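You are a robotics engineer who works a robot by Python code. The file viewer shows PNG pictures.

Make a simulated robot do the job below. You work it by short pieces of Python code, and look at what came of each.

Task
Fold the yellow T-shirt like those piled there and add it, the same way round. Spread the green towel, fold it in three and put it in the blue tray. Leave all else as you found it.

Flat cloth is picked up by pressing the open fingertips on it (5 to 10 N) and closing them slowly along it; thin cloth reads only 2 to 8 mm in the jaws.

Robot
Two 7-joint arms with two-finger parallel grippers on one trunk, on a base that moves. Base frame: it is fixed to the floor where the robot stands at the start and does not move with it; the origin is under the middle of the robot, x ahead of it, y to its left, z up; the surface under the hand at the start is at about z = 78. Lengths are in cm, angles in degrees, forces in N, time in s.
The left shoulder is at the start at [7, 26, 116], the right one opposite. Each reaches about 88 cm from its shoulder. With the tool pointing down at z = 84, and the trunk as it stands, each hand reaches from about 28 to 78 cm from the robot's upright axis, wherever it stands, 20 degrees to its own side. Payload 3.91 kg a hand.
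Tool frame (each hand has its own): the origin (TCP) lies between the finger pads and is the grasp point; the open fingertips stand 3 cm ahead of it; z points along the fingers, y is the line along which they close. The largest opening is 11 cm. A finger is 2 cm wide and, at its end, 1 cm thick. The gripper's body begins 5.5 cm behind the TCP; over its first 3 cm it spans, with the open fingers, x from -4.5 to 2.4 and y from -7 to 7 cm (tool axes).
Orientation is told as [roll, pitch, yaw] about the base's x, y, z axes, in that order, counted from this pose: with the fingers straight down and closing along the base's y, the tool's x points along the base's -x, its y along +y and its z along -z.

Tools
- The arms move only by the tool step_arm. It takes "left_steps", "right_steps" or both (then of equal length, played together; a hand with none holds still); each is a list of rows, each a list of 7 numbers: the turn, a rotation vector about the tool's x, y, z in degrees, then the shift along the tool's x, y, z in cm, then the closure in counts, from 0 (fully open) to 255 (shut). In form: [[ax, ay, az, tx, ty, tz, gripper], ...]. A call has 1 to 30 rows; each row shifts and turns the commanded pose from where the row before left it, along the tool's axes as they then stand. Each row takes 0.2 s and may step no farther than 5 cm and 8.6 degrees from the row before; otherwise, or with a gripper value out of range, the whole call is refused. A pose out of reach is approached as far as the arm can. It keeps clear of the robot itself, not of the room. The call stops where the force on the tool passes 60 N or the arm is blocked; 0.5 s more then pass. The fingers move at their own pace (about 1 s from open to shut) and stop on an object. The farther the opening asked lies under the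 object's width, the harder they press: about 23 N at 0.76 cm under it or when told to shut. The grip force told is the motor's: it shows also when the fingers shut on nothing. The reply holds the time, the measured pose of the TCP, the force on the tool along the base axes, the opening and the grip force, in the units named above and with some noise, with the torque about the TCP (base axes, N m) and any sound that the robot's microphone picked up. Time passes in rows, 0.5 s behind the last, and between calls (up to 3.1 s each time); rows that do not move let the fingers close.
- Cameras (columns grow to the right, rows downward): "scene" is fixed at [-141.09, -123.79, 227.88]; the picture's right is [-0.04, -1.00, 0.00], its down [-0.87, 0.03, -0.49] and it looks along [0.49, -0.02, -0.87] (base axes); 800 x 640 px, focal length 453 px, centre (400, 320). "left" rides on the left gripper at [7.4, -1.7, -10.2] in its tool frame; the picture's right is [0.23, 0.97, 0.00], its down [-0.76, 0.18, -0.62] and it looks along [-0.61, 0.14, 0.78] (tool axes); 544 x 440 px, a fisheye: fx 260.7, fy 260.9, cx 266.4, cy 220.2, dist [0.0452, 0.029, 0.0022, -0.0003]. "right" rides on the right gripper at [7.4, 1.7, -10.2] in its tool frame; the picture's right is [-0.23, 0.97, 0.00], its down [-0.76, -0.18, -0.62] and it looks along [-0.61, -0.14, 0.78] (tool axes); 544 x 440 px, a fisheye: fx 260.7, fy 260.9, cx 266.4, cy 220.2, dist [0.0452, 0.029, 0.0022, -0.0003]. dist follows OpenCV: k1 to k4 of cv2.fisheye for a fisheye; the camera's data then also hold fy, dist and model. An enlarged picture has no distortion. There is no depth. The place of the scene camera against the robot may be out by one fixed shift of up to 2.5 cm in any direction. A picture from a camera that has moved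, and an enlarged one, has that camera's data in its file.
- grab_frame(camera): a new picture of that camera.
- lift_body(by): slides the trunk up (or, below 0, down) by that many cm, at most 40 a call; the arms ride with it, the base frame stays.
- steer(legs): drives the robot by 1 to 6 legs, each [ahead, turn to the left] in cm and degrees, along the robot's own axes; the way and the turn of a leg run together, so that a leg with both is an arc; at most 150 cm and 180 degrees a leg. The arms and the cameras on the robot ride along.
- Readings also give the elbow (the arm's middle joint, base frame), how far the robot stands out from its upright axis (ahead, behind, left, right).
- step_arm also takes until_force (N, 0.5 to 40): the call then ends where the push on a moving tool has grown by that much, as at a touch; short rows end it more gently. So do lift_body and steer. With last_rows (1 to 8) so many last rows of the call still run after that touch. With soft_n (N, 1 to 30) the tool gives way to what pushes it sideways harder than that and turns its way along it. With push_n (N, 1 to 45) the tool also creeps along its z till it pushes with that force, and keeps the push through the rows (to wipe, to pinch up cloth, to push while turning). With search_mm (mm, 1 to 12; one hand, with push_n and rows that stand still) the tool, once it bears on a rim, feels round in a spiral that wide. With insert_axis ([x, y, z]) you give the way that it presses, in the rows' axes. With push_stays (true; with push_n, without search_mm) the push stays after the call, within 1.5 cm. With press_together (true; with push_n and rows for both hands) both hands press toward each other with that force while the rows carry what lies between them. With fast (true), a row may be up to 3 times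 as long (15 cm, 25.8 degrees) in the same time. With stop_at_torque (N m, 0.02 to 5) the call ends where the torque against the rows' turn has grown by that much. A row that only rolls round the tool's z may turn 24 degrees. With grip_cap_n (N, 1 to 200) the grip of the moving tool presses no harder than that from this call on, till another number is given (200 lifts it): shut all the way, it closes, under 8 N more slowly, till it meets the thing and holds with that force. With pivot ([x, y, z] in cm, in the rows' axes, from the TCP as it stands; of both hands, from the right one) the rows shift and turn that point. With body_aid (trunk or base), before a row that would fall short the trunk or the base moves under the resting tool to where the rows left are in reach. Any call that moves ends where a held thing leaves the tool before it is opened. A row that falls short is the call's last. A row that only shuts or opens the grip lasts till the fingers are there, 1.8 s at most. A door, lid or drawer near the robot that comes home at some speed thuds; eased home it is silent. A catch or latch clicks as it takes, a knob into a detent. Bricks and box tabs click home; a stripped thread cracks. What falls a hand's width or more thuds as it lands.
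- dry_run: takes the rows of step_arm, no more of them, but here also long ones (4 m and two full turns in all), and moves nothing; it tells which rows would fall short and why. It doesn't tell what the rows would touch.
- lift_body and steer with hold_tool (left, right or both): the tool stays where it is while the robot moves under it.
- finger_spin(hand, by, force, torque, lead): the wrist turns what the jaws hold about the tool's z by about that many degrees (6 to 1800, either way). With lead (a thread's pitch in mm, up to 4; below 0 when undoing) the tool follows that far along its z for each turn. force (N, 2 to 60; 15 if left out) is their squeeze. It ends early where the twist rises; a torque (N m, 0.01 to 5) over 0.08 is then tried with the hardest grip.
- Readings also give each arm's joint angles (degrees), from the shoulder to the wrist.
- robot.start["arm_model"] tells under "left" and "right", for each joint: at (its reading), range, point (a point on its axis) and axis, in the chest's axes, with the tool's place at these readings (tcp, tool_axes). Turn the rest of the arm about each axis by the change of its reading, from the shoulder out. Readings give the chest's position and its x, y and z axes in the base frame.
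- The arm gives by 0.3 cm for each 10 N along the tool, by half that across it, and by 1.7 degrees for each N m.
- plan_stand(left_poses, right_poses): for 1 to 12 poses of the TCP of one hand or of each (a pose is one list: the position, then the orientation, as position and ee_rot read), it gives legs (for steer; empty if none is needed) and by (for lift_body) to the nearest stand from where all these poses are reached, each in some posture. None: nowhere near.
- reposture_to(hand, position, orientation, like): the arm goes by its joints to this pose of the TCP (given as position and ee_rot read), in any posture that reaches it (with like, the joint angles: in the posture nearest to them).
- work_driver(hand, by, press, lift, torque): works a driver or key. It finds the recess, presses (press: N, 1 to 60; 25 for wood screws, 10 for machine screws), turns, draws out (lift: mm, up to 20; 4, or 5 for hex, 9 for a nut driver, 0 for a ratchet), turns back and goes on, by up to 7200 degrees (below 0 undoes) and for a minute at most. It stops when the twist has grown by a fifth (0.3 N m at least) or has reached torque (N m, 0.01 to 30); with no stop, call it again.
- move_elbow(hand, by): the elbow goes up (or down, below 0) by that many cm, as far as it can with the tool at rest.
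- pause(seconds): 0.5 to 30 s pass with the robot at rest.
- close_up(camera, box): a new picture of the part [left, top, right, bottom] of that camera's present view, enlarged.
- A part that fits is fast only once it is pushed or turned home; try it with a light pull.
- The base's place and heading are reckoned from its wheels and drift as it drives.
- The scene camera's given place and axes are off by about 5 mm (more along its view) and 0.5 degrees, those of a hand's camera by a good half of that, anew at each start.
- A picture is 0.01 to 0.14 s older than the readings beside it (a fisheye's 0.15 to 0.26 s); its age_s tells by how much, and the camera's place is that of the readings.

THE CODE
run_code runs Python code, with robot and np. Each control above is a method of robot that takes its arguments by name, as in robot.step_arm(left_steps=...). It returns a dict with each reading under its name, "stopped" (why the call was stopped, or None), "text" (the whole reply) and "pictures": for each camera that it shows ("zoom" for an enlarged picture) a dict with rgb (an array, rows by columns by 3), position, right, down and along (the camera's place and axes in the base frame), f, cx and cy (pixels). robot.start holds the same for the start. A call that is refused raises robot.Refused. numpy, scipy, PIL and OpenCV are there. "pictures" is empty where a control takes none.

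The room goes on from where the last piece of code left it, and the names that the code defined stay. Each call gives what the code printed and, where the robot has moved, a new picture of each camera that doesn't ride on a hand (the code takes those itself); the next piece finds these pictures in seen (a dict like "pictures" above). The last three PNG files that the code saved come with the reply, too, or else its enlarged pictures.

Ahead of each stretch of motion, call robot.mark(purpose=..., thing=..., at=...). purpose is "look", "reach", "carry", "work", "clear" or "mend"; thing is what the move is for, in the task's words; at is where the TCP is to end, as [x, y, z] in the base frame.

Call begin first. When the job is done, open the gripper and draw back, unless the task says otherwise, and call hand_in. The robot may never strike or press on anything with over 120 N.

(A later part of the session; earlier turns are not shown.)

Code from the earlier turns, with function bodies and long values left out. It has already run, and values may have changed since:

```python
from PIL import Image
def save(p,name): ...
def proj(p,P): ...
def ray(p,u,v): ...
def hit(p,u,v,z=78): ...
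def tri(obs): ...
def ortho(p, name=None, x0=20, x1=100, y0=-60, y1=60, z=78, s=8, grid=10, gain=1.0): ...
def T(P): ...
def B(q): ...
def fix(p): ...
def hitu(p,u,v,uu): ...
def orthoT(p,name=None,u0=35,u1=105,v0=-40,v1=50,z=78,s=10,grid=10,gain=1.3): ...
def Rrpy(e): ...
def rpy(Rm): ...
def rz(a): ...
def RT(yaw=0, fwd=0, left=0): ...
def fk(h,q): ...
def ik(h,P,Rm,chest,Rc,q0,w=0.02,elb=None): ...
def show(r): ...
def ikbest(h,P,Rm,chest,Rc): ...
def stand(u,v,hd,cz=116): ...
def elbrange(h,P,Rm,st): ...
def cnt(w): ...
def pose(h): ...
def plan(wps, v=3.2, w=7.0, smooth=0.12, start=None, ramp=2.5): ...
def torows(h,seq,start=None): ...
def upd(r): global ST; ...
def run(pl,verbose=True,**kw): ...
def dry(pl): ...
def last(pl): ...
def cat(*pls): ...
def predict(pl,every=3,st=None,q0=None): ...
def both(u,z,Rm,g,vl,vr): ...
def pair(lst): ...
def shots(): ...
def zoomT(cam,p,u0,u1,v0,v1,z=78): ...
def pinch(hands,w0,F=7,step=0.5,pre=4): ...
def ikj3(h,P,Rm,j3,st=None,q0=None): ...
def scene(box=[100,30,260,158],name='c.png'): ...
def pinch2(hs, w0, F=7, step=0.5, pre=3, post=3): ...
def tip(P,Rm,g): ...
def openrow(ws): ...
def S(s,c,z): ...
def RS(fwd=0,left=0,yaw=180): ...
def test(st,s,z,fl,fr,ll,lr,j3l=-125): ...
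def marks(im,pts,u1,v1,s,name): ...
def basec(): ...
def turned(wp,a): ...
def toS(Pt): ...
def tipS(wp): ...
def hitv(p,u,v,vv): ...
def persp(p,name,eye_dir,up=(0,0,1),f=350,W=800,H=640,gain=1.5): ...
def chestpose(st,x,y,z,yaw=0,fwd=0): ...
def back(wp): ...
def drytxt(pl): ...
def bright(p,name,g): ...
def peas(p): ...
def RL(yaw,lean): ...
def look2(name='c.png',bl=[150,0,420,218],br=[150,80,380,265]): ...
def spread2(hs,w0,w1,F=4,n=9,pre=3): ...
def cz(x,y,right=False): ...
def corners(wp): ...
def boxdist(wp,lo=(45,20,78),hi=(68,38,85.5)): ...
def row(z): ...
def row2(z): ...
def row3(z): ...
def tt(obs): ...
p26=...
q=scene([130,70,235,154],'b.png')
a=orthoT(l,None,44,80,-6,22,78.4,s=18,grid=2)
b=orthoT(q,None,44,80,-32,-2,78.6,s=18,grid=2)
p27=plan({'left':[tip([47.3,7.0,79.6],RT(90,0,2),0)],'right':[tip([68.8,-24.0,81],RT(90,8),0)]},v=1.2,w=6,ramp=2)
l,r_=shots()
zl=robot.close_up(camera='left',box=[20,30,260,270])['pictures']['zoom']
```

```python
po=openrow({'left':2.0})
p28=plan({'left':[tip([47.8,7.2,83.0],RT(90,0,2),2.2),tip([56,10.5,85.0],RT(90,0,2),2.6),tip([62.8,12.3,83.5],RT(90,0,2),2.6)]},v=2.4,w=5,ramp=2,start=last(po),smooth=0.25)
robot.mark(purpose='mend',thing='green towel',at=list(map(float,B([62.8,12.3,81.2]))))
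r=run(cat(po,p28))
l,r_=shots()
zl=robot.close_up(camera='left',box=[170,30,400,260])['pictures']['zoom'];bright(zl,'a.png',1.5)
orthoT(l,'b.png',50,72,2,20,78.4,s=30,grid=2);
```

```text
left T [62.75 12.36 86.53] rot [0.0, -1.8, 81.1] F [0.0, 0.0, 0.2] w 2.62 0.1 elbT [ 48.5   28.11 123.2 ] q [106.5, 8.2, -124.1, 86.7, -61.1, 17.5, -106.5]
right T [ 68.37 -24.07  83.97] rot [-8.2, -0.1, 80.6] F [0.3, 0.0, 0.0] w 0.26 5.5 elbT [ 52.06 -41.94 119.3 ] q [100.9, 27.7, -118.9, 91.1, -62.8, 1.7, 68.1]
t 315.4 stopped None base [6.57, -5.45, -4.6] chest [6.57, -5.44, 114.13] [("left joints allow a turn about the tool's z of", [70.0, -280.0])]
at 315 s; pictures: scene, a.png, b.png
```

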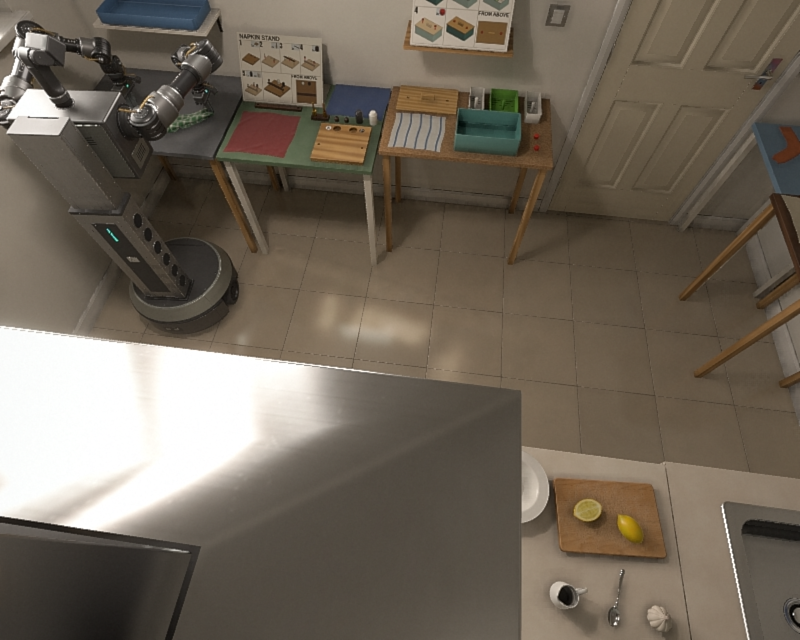

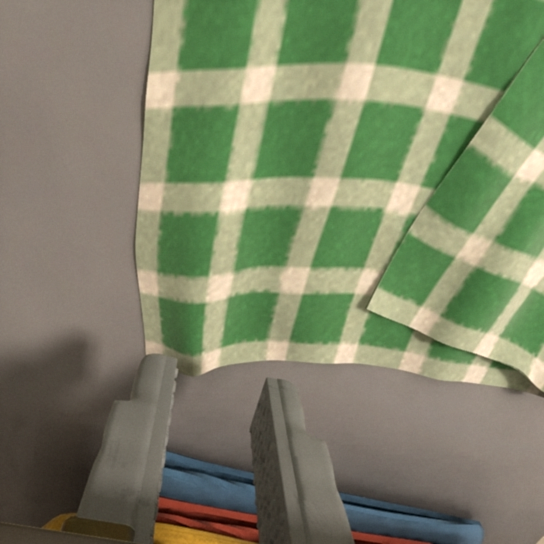

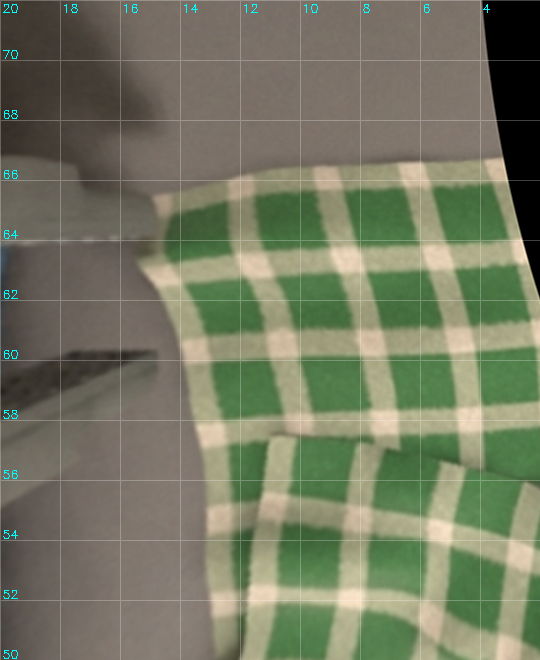

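```python
p29=plan({'left':[tip([64.2,13.0,81.5],RT(97,0,1),2.62),tip([64.25,13.0,78.45],RT(98,0,1),2.62)]},v=1.4,w=5,ramp=2,smooth=0.25)
robot.mark(purpose='mend',thing='green towel',at=list(map(float,p29['left'][-1][0])))
r=run(p29,verbose=False)
r=pinch2({'left':None},2.62,F=7,step=0.45,pre=2)
zl=robot.close_up(camera='left',box=[170,70,370,270])['pictures']['zoom'];bright(zl,'a.png',1.4)
```

```text
left T [64.2  12.87 81.14] rot [-0.2, -1.2, 88.4] F [-0.6, -0.5, 6.8] w 0.24 23.2 elbT [ 49.48  27.66 118.7 ] q [99.7, 7.3, -125.6, 79.5, -58.8, 14.9, -103.8]
right T [ 68.3  -24.08  84.02] rot [-8.2, -0.2, 80.6] F [0.2, 0.0, 0.1] w 0.26 5.6 elbT [ 52.06 -41.94 119.3 ] q [100.9, 27.7, -118.9, 91.1, -62.8, 1.7, 68.1]
t 319.7 stopped None base [6.58, -5.45, -4.6] chest [6.48, -5.44, 114.14] [('left_mean force', [-0.58, 0.33, 5.99]), ('right_mean force', [0.23, -0.12, 0.1]), ("left joints allow a turn about the tool's z of", [80.0, -280.0])]
at 320 s; pictures: scene, a.png
```

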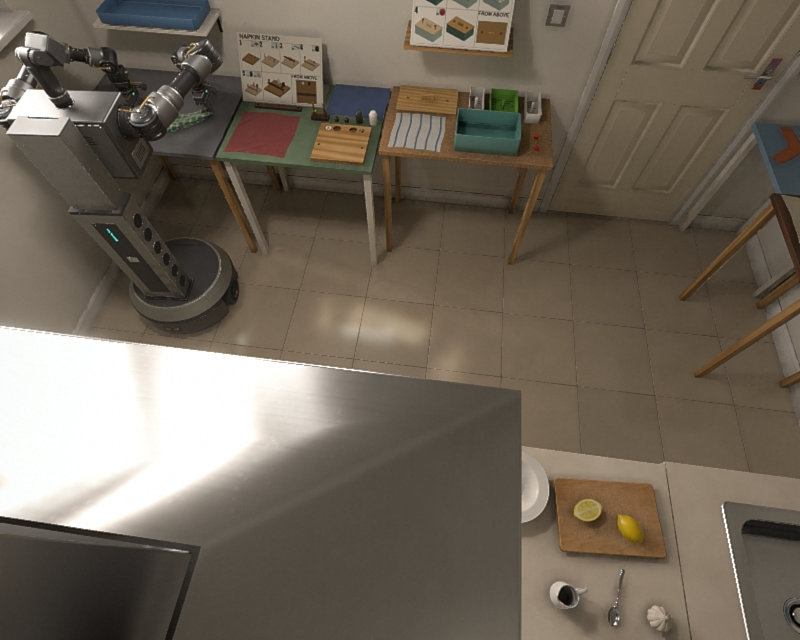

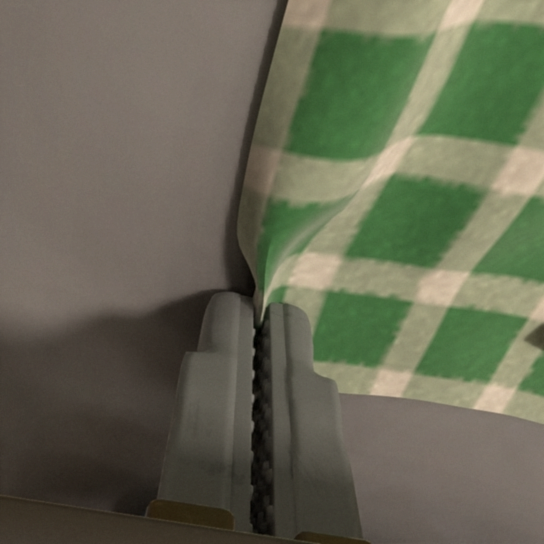

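```python
p30=plan({'left':[tip([63.5,12.8,84],RT(93,0,1),0),tip([55,12.6,100],RT(90,0,2),0),tip([43,12.6,109.5],RT(90,4,2),0)],
          'right':[tip([66,-25,85],RT(90,5),0),tip([55,-25.8,100],RT(90,2),0),tip([43,-25.9,109.5],RT(90,4),0)]},v=3.0,w=6,ramp=3,smooth=0.3)
dry(p30);predict(p30,3)
```

```text
16 rows: every row is in reach
l 0 [64.1 12.9 82.1] [ 101.    8. -125.   80.  -59.   15. -104.] err 0.0 elb [ 49.  28. 119.] wr [ 64.  12. 101.]
l 3 [62.1 12.7 89.3] [ 109.   10. -122.   89.  -63.   19. -104.] err 0.0 elb [ 48.  29. 125.] wr [ 62.  12. 108.]
l 6 [58.3 12.6 96.7] [ 118.   13. -117.  100.  -67.   23.  -99.] err 0.0 elb [ 45.  31. 130.] wr [ 58.  12. 116.]
l 9 [ 53.5  12.5 103.4] [ 126.   16. -112.  110.  -70.   29.  -93.] err 0.0 elb [ 42.  33. 135.] wr [ 53.  12. 122.]
l 12 [ 47.2  12.5 109. ] [ 135.   20. -105.  122.  -71.   34.  -83.] err 0.0 elb [ 38.  35. 139.] wr [ 46.  12. 128.]
l 15 [ 42.8  12.5 112.5] [141.  22. -99. 129. -70.  40. -75.] err 0.0 elb [ 34.  36. 142.] wr [ 41.  12. 131.]
r 0 [ 67.9 -24.2  84.7] [ 102.   28. -119.   92.  -64.    2.   68.] err 0.0 elb [ 52. -42. 120.] wr [ 65. -24. 103.]
r 3 [ 64.1 -25.1  90.3] [ 109.   32. -116.  102.  -69.    8.   73.] err 0.0 elb [ 50. -44. 124.] wr [ 63. -25. 109.]
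r 6 [ 59.1 -25.5  97.1] [ 117.   35. -113.  113.  -75.   15.   81.] err 0.0 elb [ 47. -47. 128.] wr [ 58. -25. 116.]
r 9 [ 53.6 -25.8 103.5] [ 126.   38. -108.  124.  -78.   24.   89.] err 0.0 elb [ 44. -48. 132.] wr [ 53. -26. 122.]
r 12 [ 47.2 -25.9 109. ] [ 136.   40. -102.  135.  -79.   35.   99.] err 0.0 elb [ 40. -50. 136.] wr [ 46. -26. 128.]
r 15 [ 42.8 -25.9 112.5] [144.  41. -97. 140. -77.  44. 106.] err 0.0 elb [ 37. -51. 138.] wr [ 41. -26. 131.]
at 320 s; pictures: scene
```

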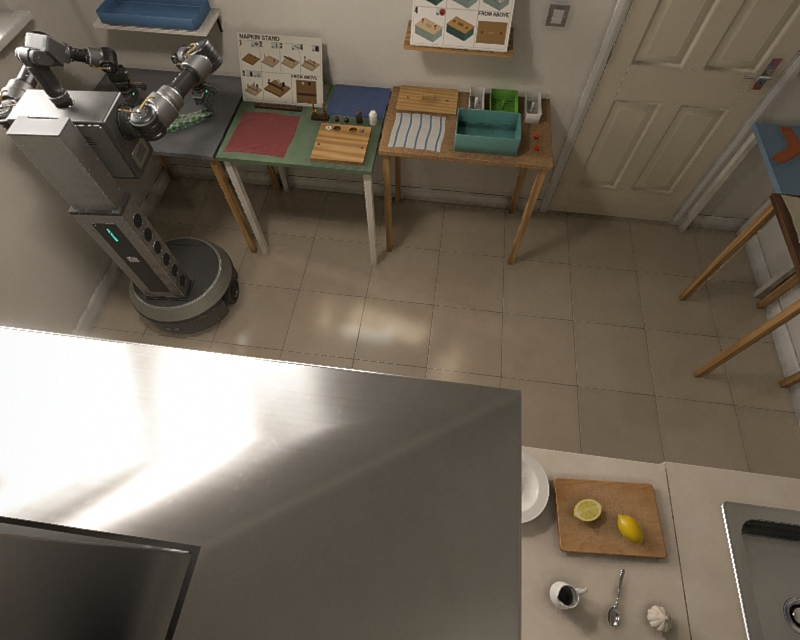

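```python
p30=plan({'left':[tip([63.5,12.8,84],RT(93,0,2),0),tip([55,12.6,100],RT(90,0,5),0),tip([43,12.6,109.5],RT(90,4,7),0)],
          'right':[tip([66,-25,85],RT(90,5),0),tip([55,-25.8,100],RT(90,2),0),tip([43,-25.9,109.5],RT(90,4),0)]},v=3.0,w=6,ramp=3,smooth=0.3)
robot.mark(purpose='mend',thing='green towel',at=list(map(float,p30['left'][-1][0])))
r=run(p30)
l,r_=shots()
Image.fromarray(np.clip(np.hstack([l['rgb'],r_['rgb']])*1.3,0,255).astype(np.uint8)).save('a.png')
q=scene([90,50,230,162],'b.png')
```

```text
left T [ 42.74  12.29 112.08] rot [-4.1, -7.1, 81.3] F [0.4, -0.7, -0.1] w 0.24 23.3 elbT [ 34.04  32.83 143.3 ] q [143.2, 17.9, -102.0, 128.1, -70.0, 40.5, -74.9]
right T [ 42.77 -25.67 112.43] rot [-4.0, 0.2, 80.6] F [0.1, 0.4, -0.2] w 0.26 5.9 elbT [ 34.04 -50.06 140.9 ] q [151.3, 39.4, -108.2, 140.1, -68.4, 42.7, 106.5]
t 323.4 stopped None base [6.58, -5.45, -4.6] chest [6.57, -5.4, 114.07] [("left joints allow a turn about the tool's z of", [90.0, -240.0]), ("right joints allow a turn about the tool's z of", [60.0, -280.0])]
at 324 s; pictures: scene, a.png, b.png
```

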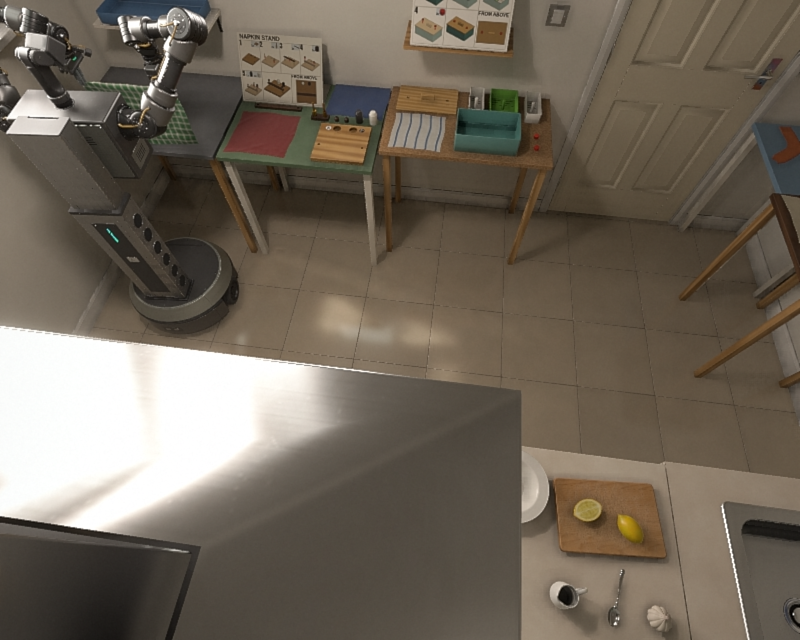

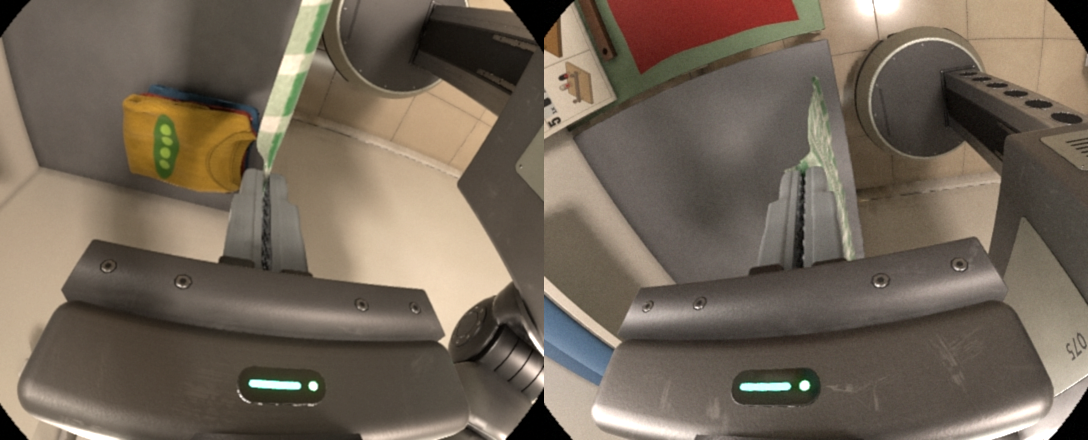

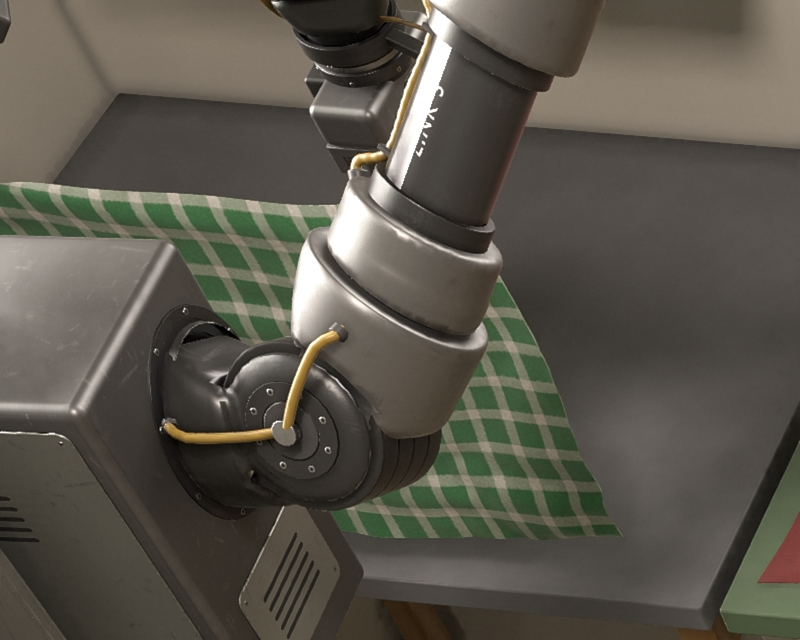

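```python
print(tt([(q,622,537),(r_,816-544,76)]))
for x,y in [(622,537),(500,536),(350,535)]: print([np.round(T(hitu(q,x,y,uu)),1).tolist() for uu in (42,43,44)])
```

```text
(array([ 43.3, -27.7,  82.6]), [0.24, 0.24])
[[42.0, -28.3, 83.6], [43.0, -27.6, 82.7], [44.0, -26.9, 81.8]]
[[42.0, -17.6, 82.6], [43.0, -16.8, 81.7], [44.0, -16.0, 80.8]]
[[42.0, -4.1, 81.3], [43.0, -3.2, 80.4], [44.0, -2.4, 79.5]]
at 324 s; pictures: none, as the robot has not moved
```

```python
p31=plan({'left':[tip([44.6,12.7,106.8],RT(90,5,7),0),tip([58.5,12.7,93],RT(90,8,4),0),tip([72.2,12.7,79.8],RT(90,14,1),0)],
          'right':[tip([44.6,-26.0,106.8],RT(90,5),0),tip([58.5,-26.0,93],RT(90,8),0),tip([72.2,-26.0,79.8],RT(90,14),0)]},v=2.4,w=6,ramp=3,smooth=0.1)
dry(p31);predict(p31,5)
robot.mark(purpose='work',thing='green towel',at=list(map(float,p31['left'][-1][0])))
r=run(p31)
l,r_=shots()
q=scene([130,80,240,168],'b.png')
a=orthoT(l,None,40,78,-4,20,78.3,s=17,grid=2);b=orthoT(q,None,40,78,-32,2,78.3,s=17,grid=2);c=orthoT(r_,None,40,78,-32,-12,78.3,s=17,grid=2,gain=1.8)
Image.fromarray(np.hstack([a,b,c])).save('c.png')
```

```text
20 rows: every row is in reach
l 0 [ 43.1  12.3 111.5] [ 142.   18. -103.  128.  -70.   39.  -75.] err 0.0 elb [ 34.  33. 143.] wr [ 42.  10. 130.]
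l 5 [ 50.3  12.4 103.8] [ 131.   15. -111.  121.  -69.   24.  -82.] err 0.0 elb [ 40.  32. 138.] wr [ 48.  11. 123.]
l 10 [58.4 12.5 95.7] [ 119.   12. -119.  107.  -64.   13.  -93.] err 0.0 elb [ 45.  30. 131.] wr [ 56.  11. 114.]
l 15 [66.6 12.6 87.6] [ 108.    9. -126.   88.  -57.    7. -105.] err 0.0 elb [ 48.  28. 124.] wr [ 63.  12. 106.]
l 19 [71.5 12.6 82.7] [ 101.    5. -129.   74.  -51.    8. -112.] err 0.0 elb [ 50.  26. 119.] wr [ 67.  12. 101.]
r 0 [ 43.2 -25.7 111.8] [ 150.   40. -109.  140.  -68.   41.  106.] err 0.0 elb [ 34. -50. 141.] wr [ 42. -26. 131.]
r 5 [ 50.3 -26.  103.8] [ 136.   38. -116.  135.  -69.   22.   98.] err 0.0 elb [ 41. -49. 136.] wr [ 48. -26. 123.]
r 10 [ 58.4 -26.   95.7] [ 122.   35. -123.  120.  -65.    8.   86.] err 0.0 elb [ 46. -47. 130.] wr [ 56. -26. 114.]
r 15 [ 66.6 -26.   87.6] [ 110.   31. -127.  102.  -58.    0.   74.] err 0.0 elb [ 50. -44. 124.] wr [ 63. -26. 106.]
r 19 [ 71.5 -26.   82.7] [ 103.   27. -129.   89.  -52.   -0.   67.] err 0.0 elb [ 52. -42. 120.] wr [ 67. -26. 101.]
left T [71.52 12.5  82.72] rot [-13.8, -0.9, 81.0] F [-0.1, -1.5, 0.0] w 0.24 23.0 elbT [ 49.51  26.25 119.4 ] q [101.0, 5.1, -128.6, 73.2, -51.5, 7.7, -112.7]
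right T [ 71.52 -26.02  82.71] rot [-13.7, 0.0, 81.0] F [0.4, 1.7, 0.2] w 0.26 5.2 elbT [ 51.85 -42.48 118.8 ] q [100.7, 28.4, -123.0, 87.8, -56.4, -2.0, 64.1]
t 329.7 stopped None base [6.57, -5.45, -4.6] chest [6.56, -5.44, 114.05] [("left joints allow a turn about the tool's z of", [70.0, -300.0]), ("right joints allow a turn about the tool's z of", [120.0, -240.0])]
at 330 s; pictures: scene, b.png, c.png
```

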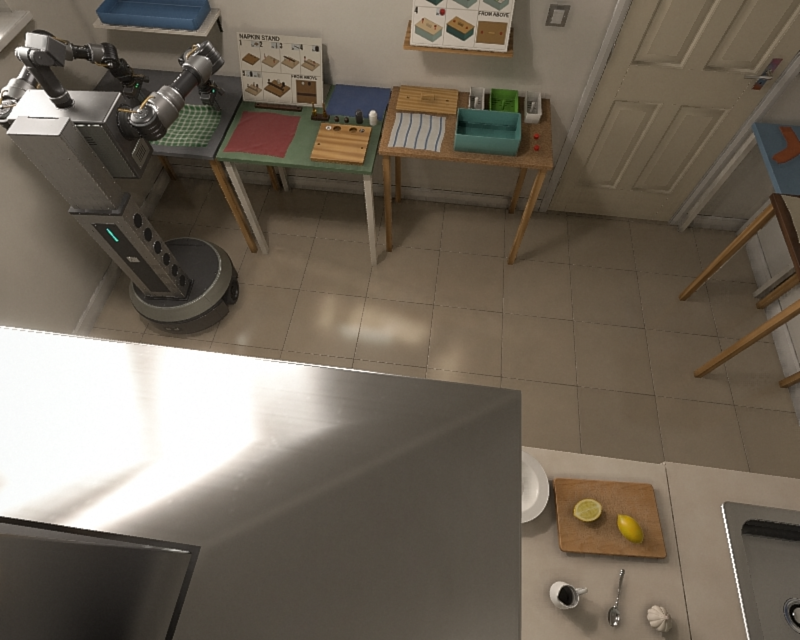

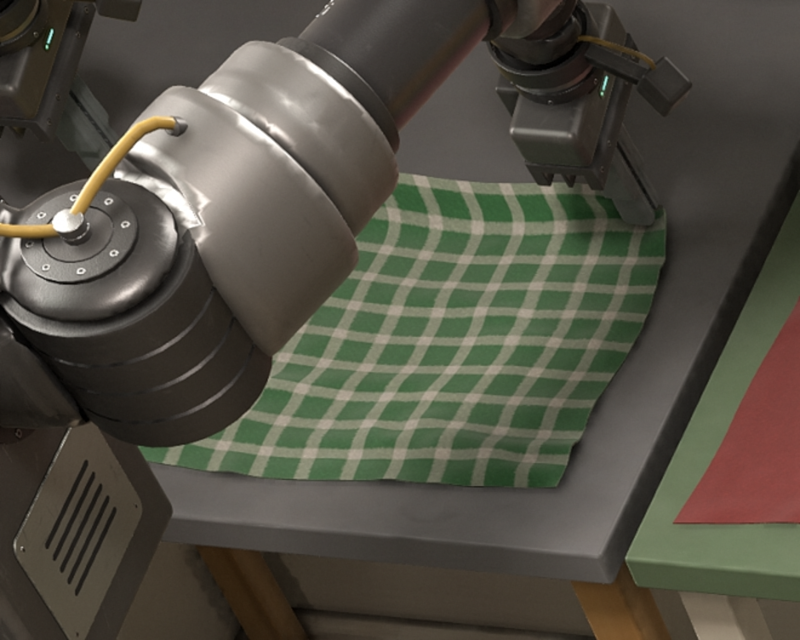

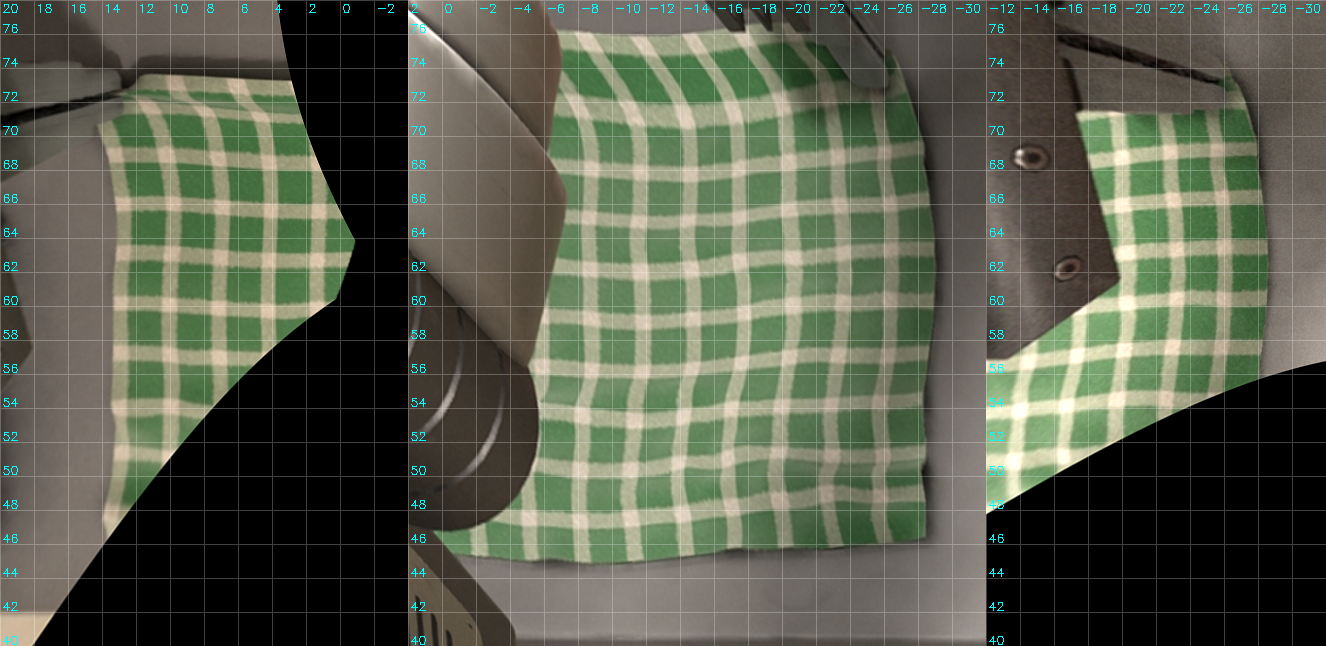

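```python
arc=[(71.5,81.3,15),(69.3,83.9,17),(65.5,85.2,20),(61.6,84.0,24),(59.0,80.5,28)]
p32=plan({'left':[tip([u,12.7,z],RT(90,f,1),0) for u,z,f in arc],'right':[tip([u+0.3,-26.0,z],RT(90,f),0) for u,z,f in arc]},v=1.5,w=6,ramp=2.5,smooth=0.2)
dry(p32);predict(p32,6)
robot.mark(purpose='work',thing='green towel',at=list(map(float,p32['left'][-1][0])))
r=run(p32)
l,r_=shots()
zl,zr=look2('a.png',[150,0,430,280],[150,80,350,280])
q=scene([150,95,230,159],'b.png')
```

```text
14 rows: every row is in reach
l 0 [71.2 12.6 83.2] [ 102.    6. -128.   75.  -52.    7. -112.] err 0.0 elb [ 49.  27. 120.] wr [ 67.  12. 102.]
l 6 [64.7 12.6 87.8] [ 109.   12. -125.  100.  -55.   -6.  -98.] err 0.0 elb [ 48.  31. 125.] wr [ 58.  12. 106.]
l 12 [57.9 12.6 83.6] [ 106.   11. -128.  118.  -57.  -28.  -83.] err 0.0 elb [ 48.  30. 122.] wr [ 49.  12. 100.]
l 13 [57.6 12.6 83.1] [ 105.   11. -128.  118.  -57.  -30.  -82.] err 0.0 elb [ 48.  30. 122.] wr [ 49.  12. 100.]
r 0 [ 71.3 -26.   83.2] [ 101.   29. -123.   89.  -57.   -2.   65.] err 0.0 elb [ 52. -43. 119.] wr [ 67. -26. 102.]
r 6 [ 65.  -26.   87.8] [ 108.   35. -122.  112.  -61.  -13.   79.] err 0.0 elb [ 50. -46. 123.] wr [ 59. -26. 106.]
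r 12 [ 58.2 -26.   83.6] [ 103.   34. -126.  128.  -63.  -35.   94.] err 0.0 elb [ 50. -46. 120.] wr [ 49. -26. 100.]
r 13 [ 57.9 -26.   83.1] [ 102.   34. -126.  129.  -63.  -37.   95.] err 0.0 elb [ 50. -46. 119.] wr [ 49. -26. 100.]
left T [57.59 12.7  83.12] rot [-28.0, -0.9, 80.9] F [0.3, -1.5, 0.0] w 0.24 22.8 elbT [ 48.39  31.23 120.8 ] q [103.1, 12.9, -125.1, 118.2, -59.8, -30.6, -83.3]
right T [ 57.84 -25.87  83.08] rot [-28.2, 0.0, 80.5] F [0.6, 1.5, -0.1] w 0.25 5.1 elbT [ 50.52 -45.53 119.3 ] q [102.4, 33.3, -126.3, 129.0, -63.1, -37.5, 95.9]
t 333.1 stopped None base [6.57, -5.45, -4.6] chest [6.55, -5.46, 114.02] [("left joints allow a turn about the tool's z of", [90.0, -260.0]), ("right joints allow a turn about the tool's z of", [70.0, -260.0])]
at 333 s; pictures: scene, a.png, b.png
```

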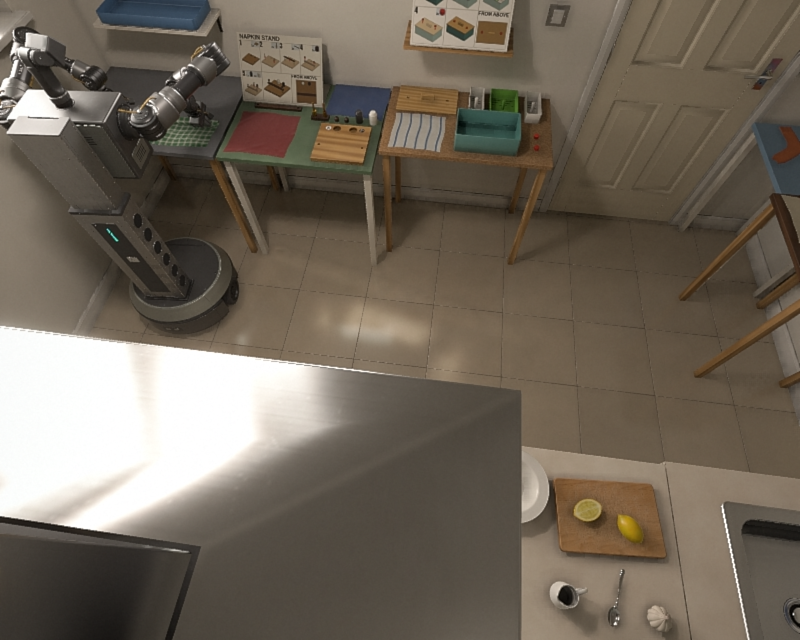

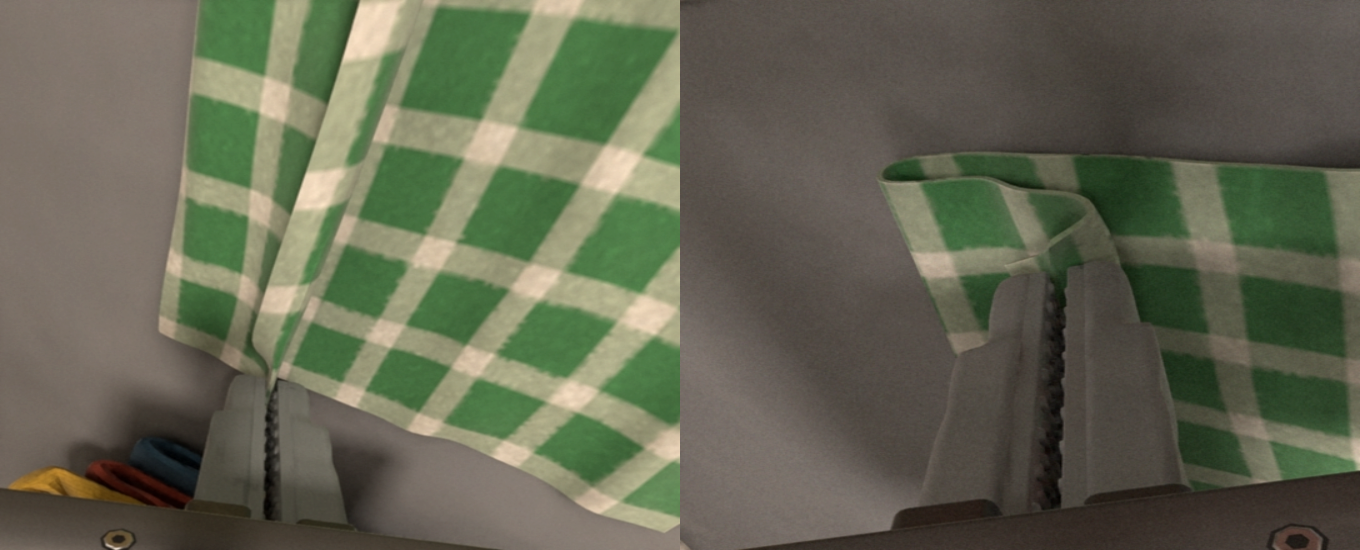

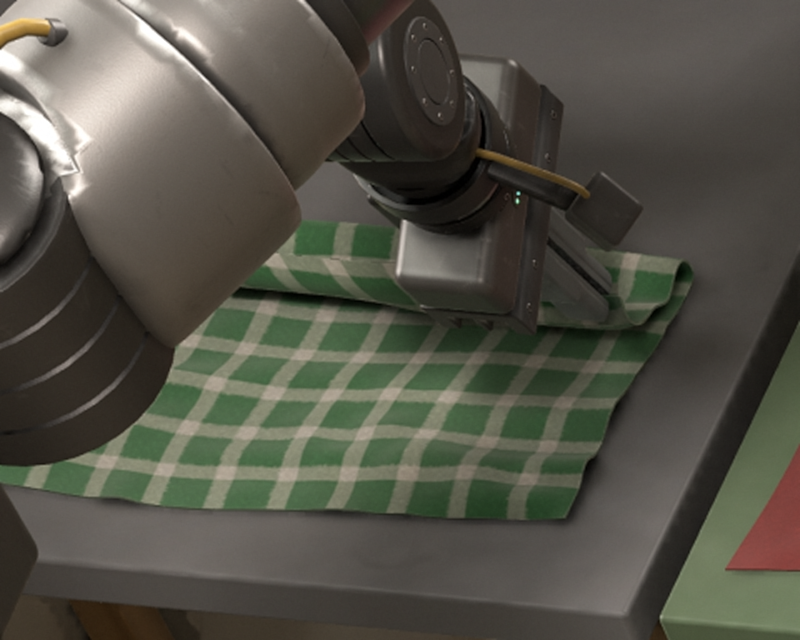

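```python
print('far fold R',np.round(T(hit(zr,*cz(880,180,True),78.7)),1),'L',np.round(T(hit(zl,*cz(160,330),78.7)),1),np.round(T(hit(zl,*cz(190,100),78.7)),1))
p33=plan({'left':[tip([57.0,12.7,80.2],RT(90,30,1),0)],'right':[tip([57.3,-26.0,80.2],RT(90,30),0)]},v=0.8,w=6,ramp=1.5)
robot.mark(purpose='work',thing='green towel',at=list(map(float,p33['left'][-1][0])))
r=run(p33)
l,r_=shots()
zl,zr=look2('a.png',[150,0,430,280],[150,80,350,280])
q=scene([150,95,230,159],'b.png')
print('far fold R, L');a=orthoT(l,None,44,70,-4,18,78.7,s=20,grid=2);b=orthoT(q,None,44,70,-30,-2,78.7,s=20,grid=2);c=orthoT(r_,None,44,70,-30,-16,78.7,s=20,grid=2,gain=1.8)
Image.fromarray(np.hstack([a,b,c])).save('c.png')
```

```text
far fold R [ 64.8 -28.2  78.7] L [64.9 13.  78.7] [64.7  4.6 78.7]
left T [55.52 12.61 82.8 ] rot [-30.3, -0.8, 81.2] F [0.3, -1.8, 0.1] w 0.24 23.0 elbT [ 48.7   29.96 120.5 ] q [102.7, 10.9, -126.3, 123.0, -62.8, -36.1, -75.5]
right T [ 55.82 -26.02  82.83] rot [-30.3, -0.2, 80.7] F [0.7, 1.9, 0.2] w 0.25 5.1 elbT [ 50.97 -44.55 119.  ] q [101.7, 31.6, -128.1, 133.8, -65.9, -43.3, 103.1]
t 334.2 stopped None base [6.57, -5.45, -4.6] chest [6.54, -5.45, 114.01] [("left joints allow a turn about the tool's z of", [100.0, -250.0]), ("right joints allow a turn about the tool's z of", [70.0, -270.0])]
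far fold R, L
at 335 s; pictures: scene, a.png, b.png, c.png
```

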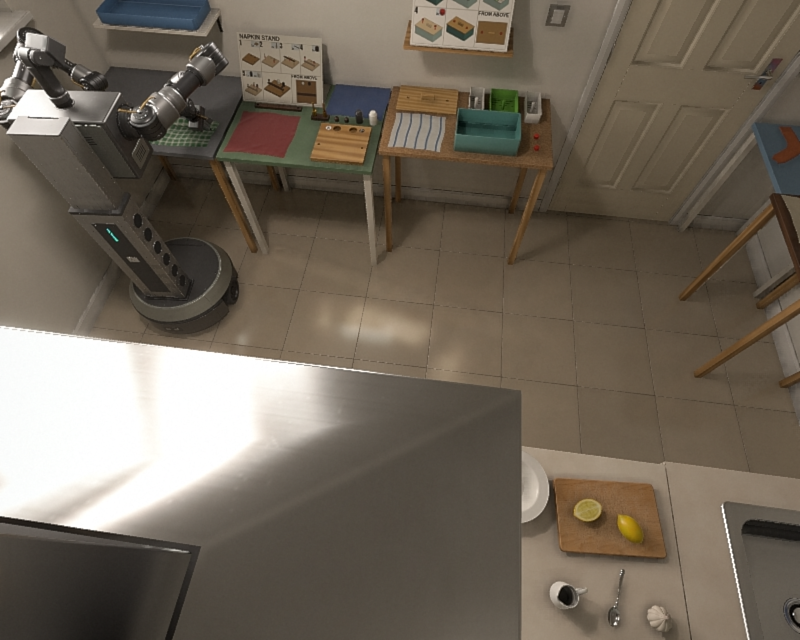

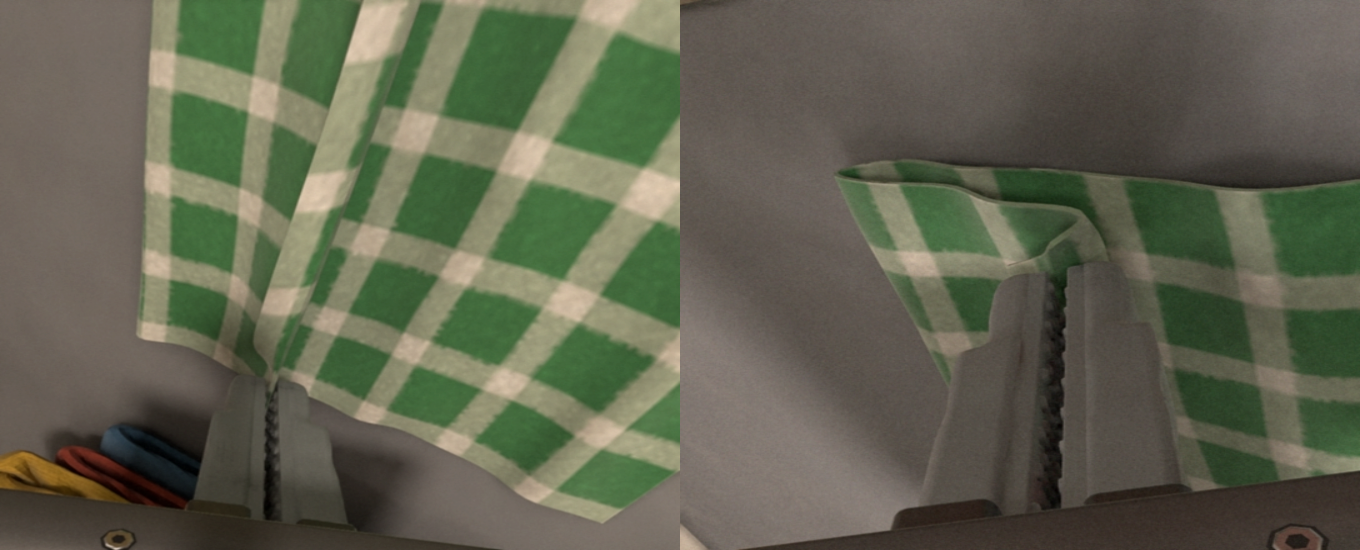

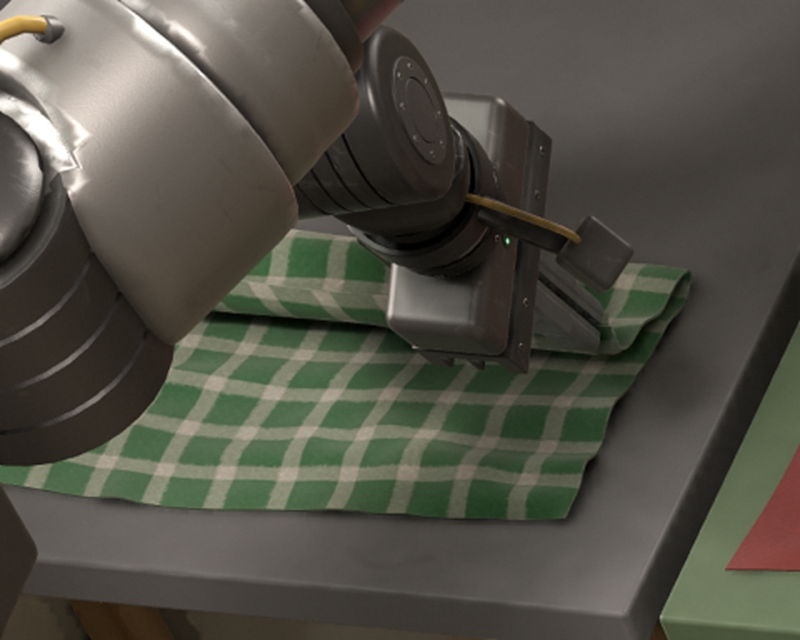

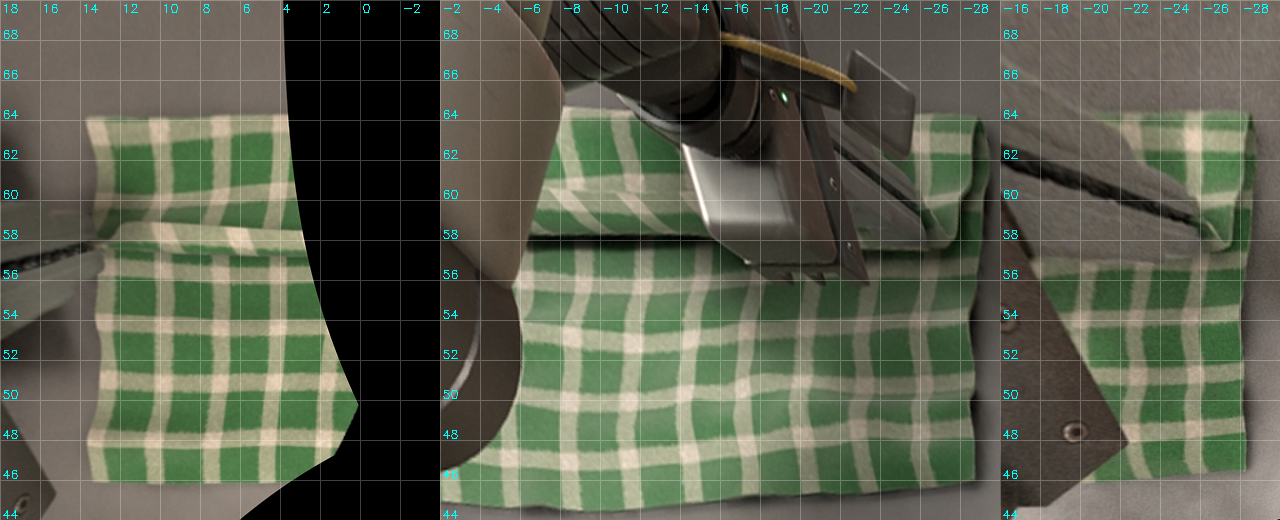

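```python
po=openrow({'left':1.1,'right':1.1})
p34=plan({'left':[tip([55.6,12.5,79.5],RT(90,18,1),1.3),tip([53.2,12.4,79.2],RT(90,4,1),1.5)],
          'right':[tip([55.9,-26.0,79.5],RT(90,18),1.3),tip([53.5,-26.0,79.2],RT(90,4),1.5)]},v=1.2,w=7,ramp=1.2,start=last(po))
robot.mark(purpose='work',thing='green towel',at=list(map(float,p34['left'][-1][0])))
r=run(cat(po,p34))
l,r_=shots()
zl,zr=look2('a.png',[110,0,430,280],[100,60,380,300])
q=scene([150,95,230,159],'b.png')
a=orthoT(l,None,42,68,-4,18,78.4,s=20,grid=2);b=orthoT(q,None,42,68,-30,-2,78.4,s=20,grid=2);c=orthoT(r_,None,42,68,-30,-16,78.4,s=20,grid=2,gain=1.8)
Image.fromarray(np.hstack([a,b,c])).save('c.png')
```

```text
left T [52.91 12.36 82.2 ] rot [-3.9, -0.7, 80.8] F [0.1, 0.2, 0.2] w 1.34 0.0 elbT [ 48.24  32.12 120.6 ] q [102.5, 14.4, -121.1, 112.5, -60.5, -2.8, -89.6]
right T [ 53.28 -26.01  82.16] rot [-3.9, 0.1, 80.7] F [0.7, -0.4, 0.3] w 1.36 0.1 elbT [ 49.99 -46.63 119.7 ] q [103.0, 35.2, -123.1, 123.5, -62.9, -8.5, 88.8]
t 337.3 stopped None base [6.57, -5.45, -4.6] chest [6.56, -5.41, 114.01] [("left joints allow a turn about the tool's z of", [90.0, -260.0]), ("right joints allow a turn about the tool's z of", [80.0, -260.0])]
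at 337 s; pictures: scene, a.png, b.png, c.png
```

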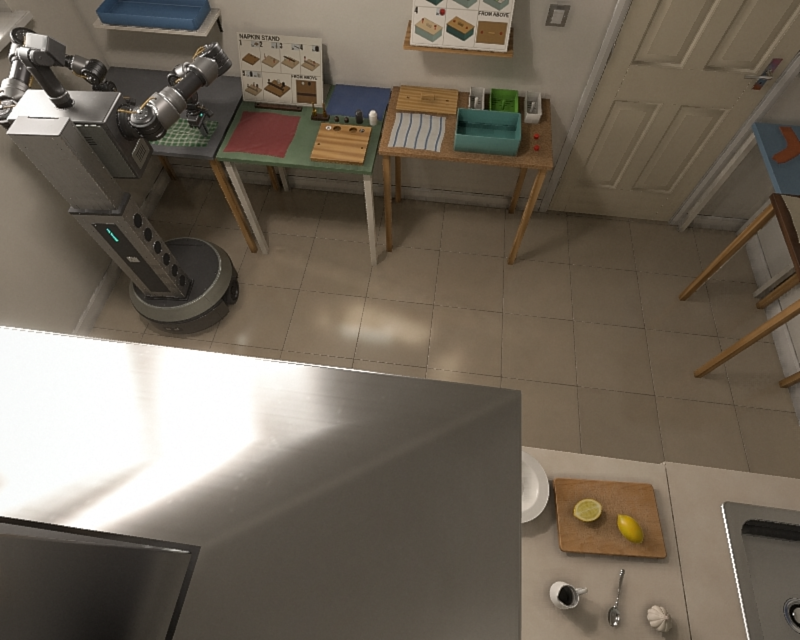

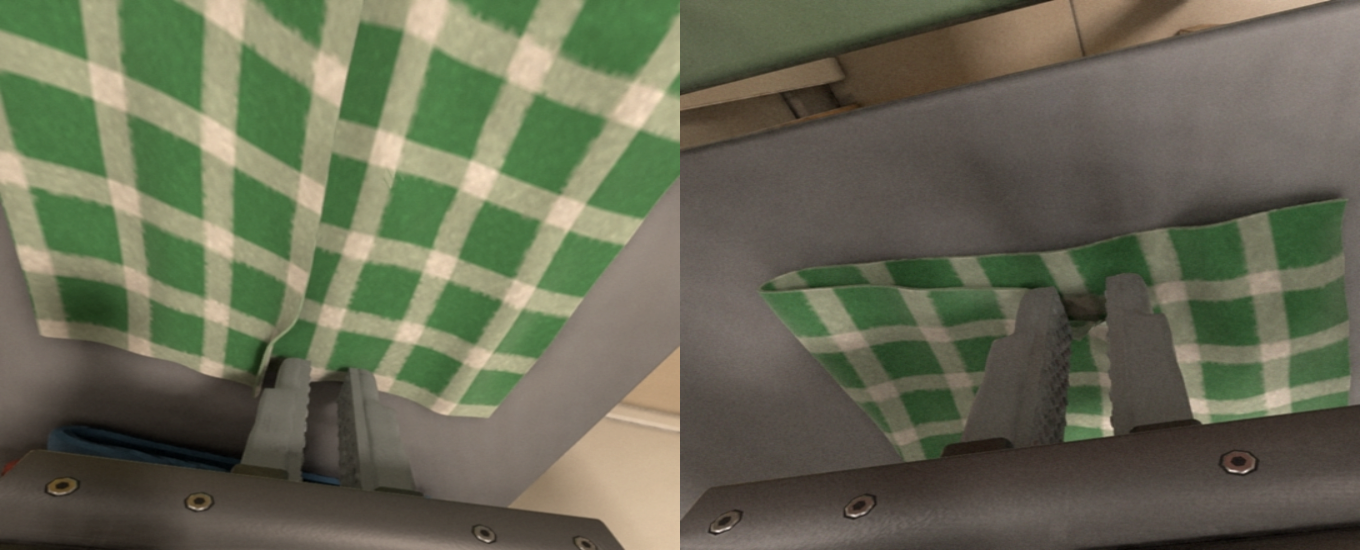

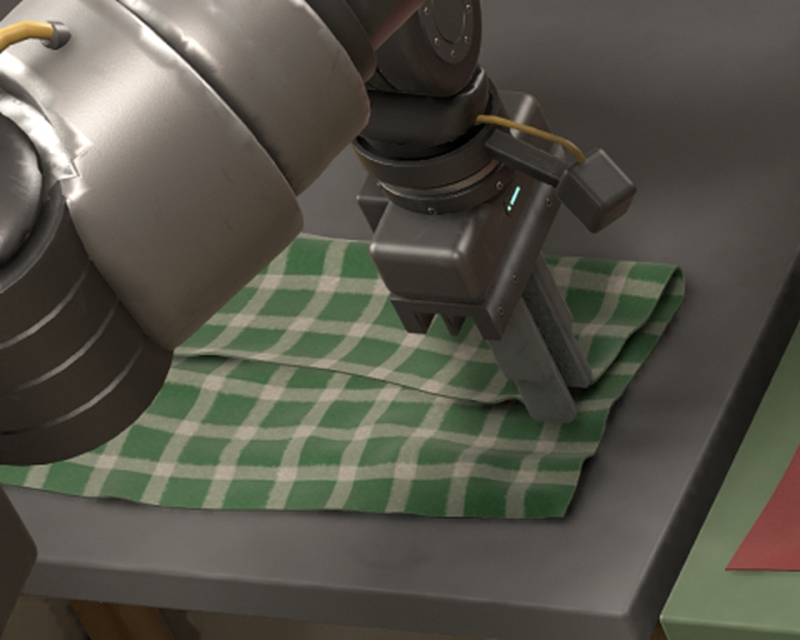

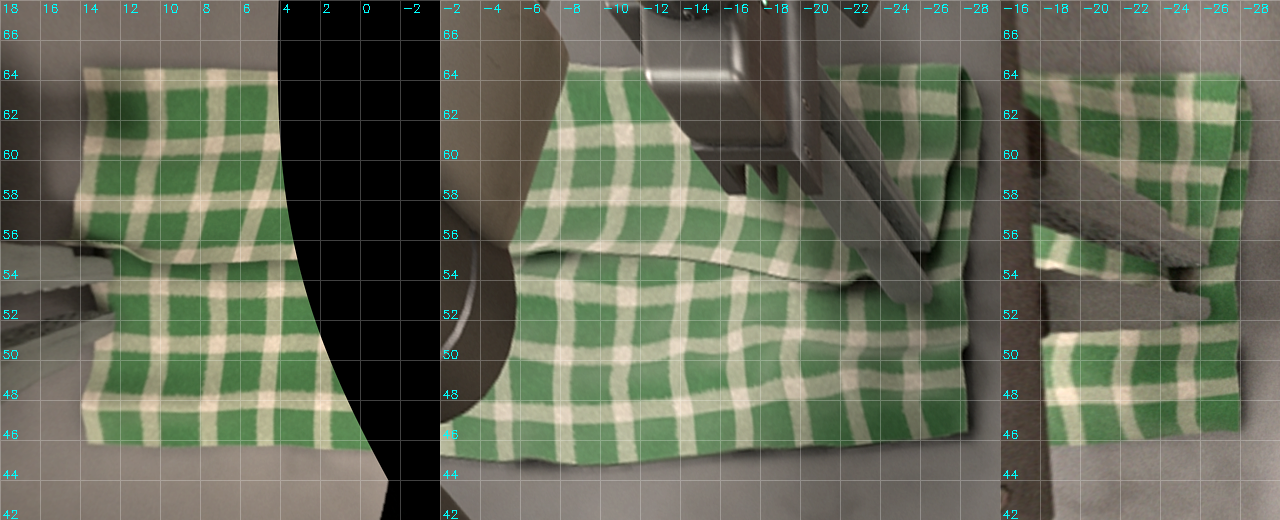

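```python
p35=plan({'left':[tip([52.0,12.3,81.0],RT(90,2,4),1.8),tip([47.6,12.1,80.8],RT(90,0,6),2.6),tip([47.45,12.1,78.5],RT(90,0,6),2.6)],
          'right':[tip([52.8,-26.0,81.3],RT(90,2),1.8),tip([48.1,-26.3,80.8],RT(90,0),2.6),tip([47.95,-26.3,78.45],RT(90,0),2.6)]},v=1.6,w=5,ramp=2,smooth=0.25)
predict({'left':p35['left']},3)
robot.mark(purpose='reach',thing='green towel',at=list(map(float,p35['left'][-1][0])))
r=run(p35)
zl,zr=look2('a.png',[130,40,400,300],[110,60,380,300])
q=scene([150,95,230,159],'b.png')
```

```text
l 0 [52.6 12.3 82.8] [ 103.   14. -121.  113.  -62.   -1.  -89.] err 0.0 elb [ 48.  32. 121.] wr [ 51.  12. 102.]
l 3 [49.1 11.9 83.8] [ 105.   11. -120.  118.  -65.    1.  -81.] err 0.0 elb [ 48.  30. 122.] wr [ 49.  10. 103.]
l 6 [47.4 11.8 81.5] [ 102.    9. -121.  119.  -65.   -2.  -79.] err 0.0 elb [ 49.  29. 120.] wr [ 47.  10. 100.]
left T [47.46 11.79 81.43] rot [0.0, -6.2, 80.8] F [0.3, -0.3, 0.2] w 2.64 0.1 elbT [ 49.02  28.6  120.5 ] q [102.2, 9.0, -122.0, 118.9, -64.1, -1.9, -78.8]
right T [ 47.98 -26.33  81.43] rot [0.1, 0.1, 80.7] F [0.1, -0.4, 0.1] w 2.58 0.0 elbT [ 49.93 -46.85 119.1 ] q [101.9, 35.5, -124.2, 131.3, -63.0, -9.8, 95.2]
t 339.3 stopped None base [6.57, -5.45, -4.6] chest [6.54, -5.44, 114.11] [("left joints allow a turn about the tool's z of", [90.0, -250.0]), ("right joints allow a turn about the tool's z of", [70.0, -260.0])]
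at 339 s; pictures: scene, a.png, b.png
```

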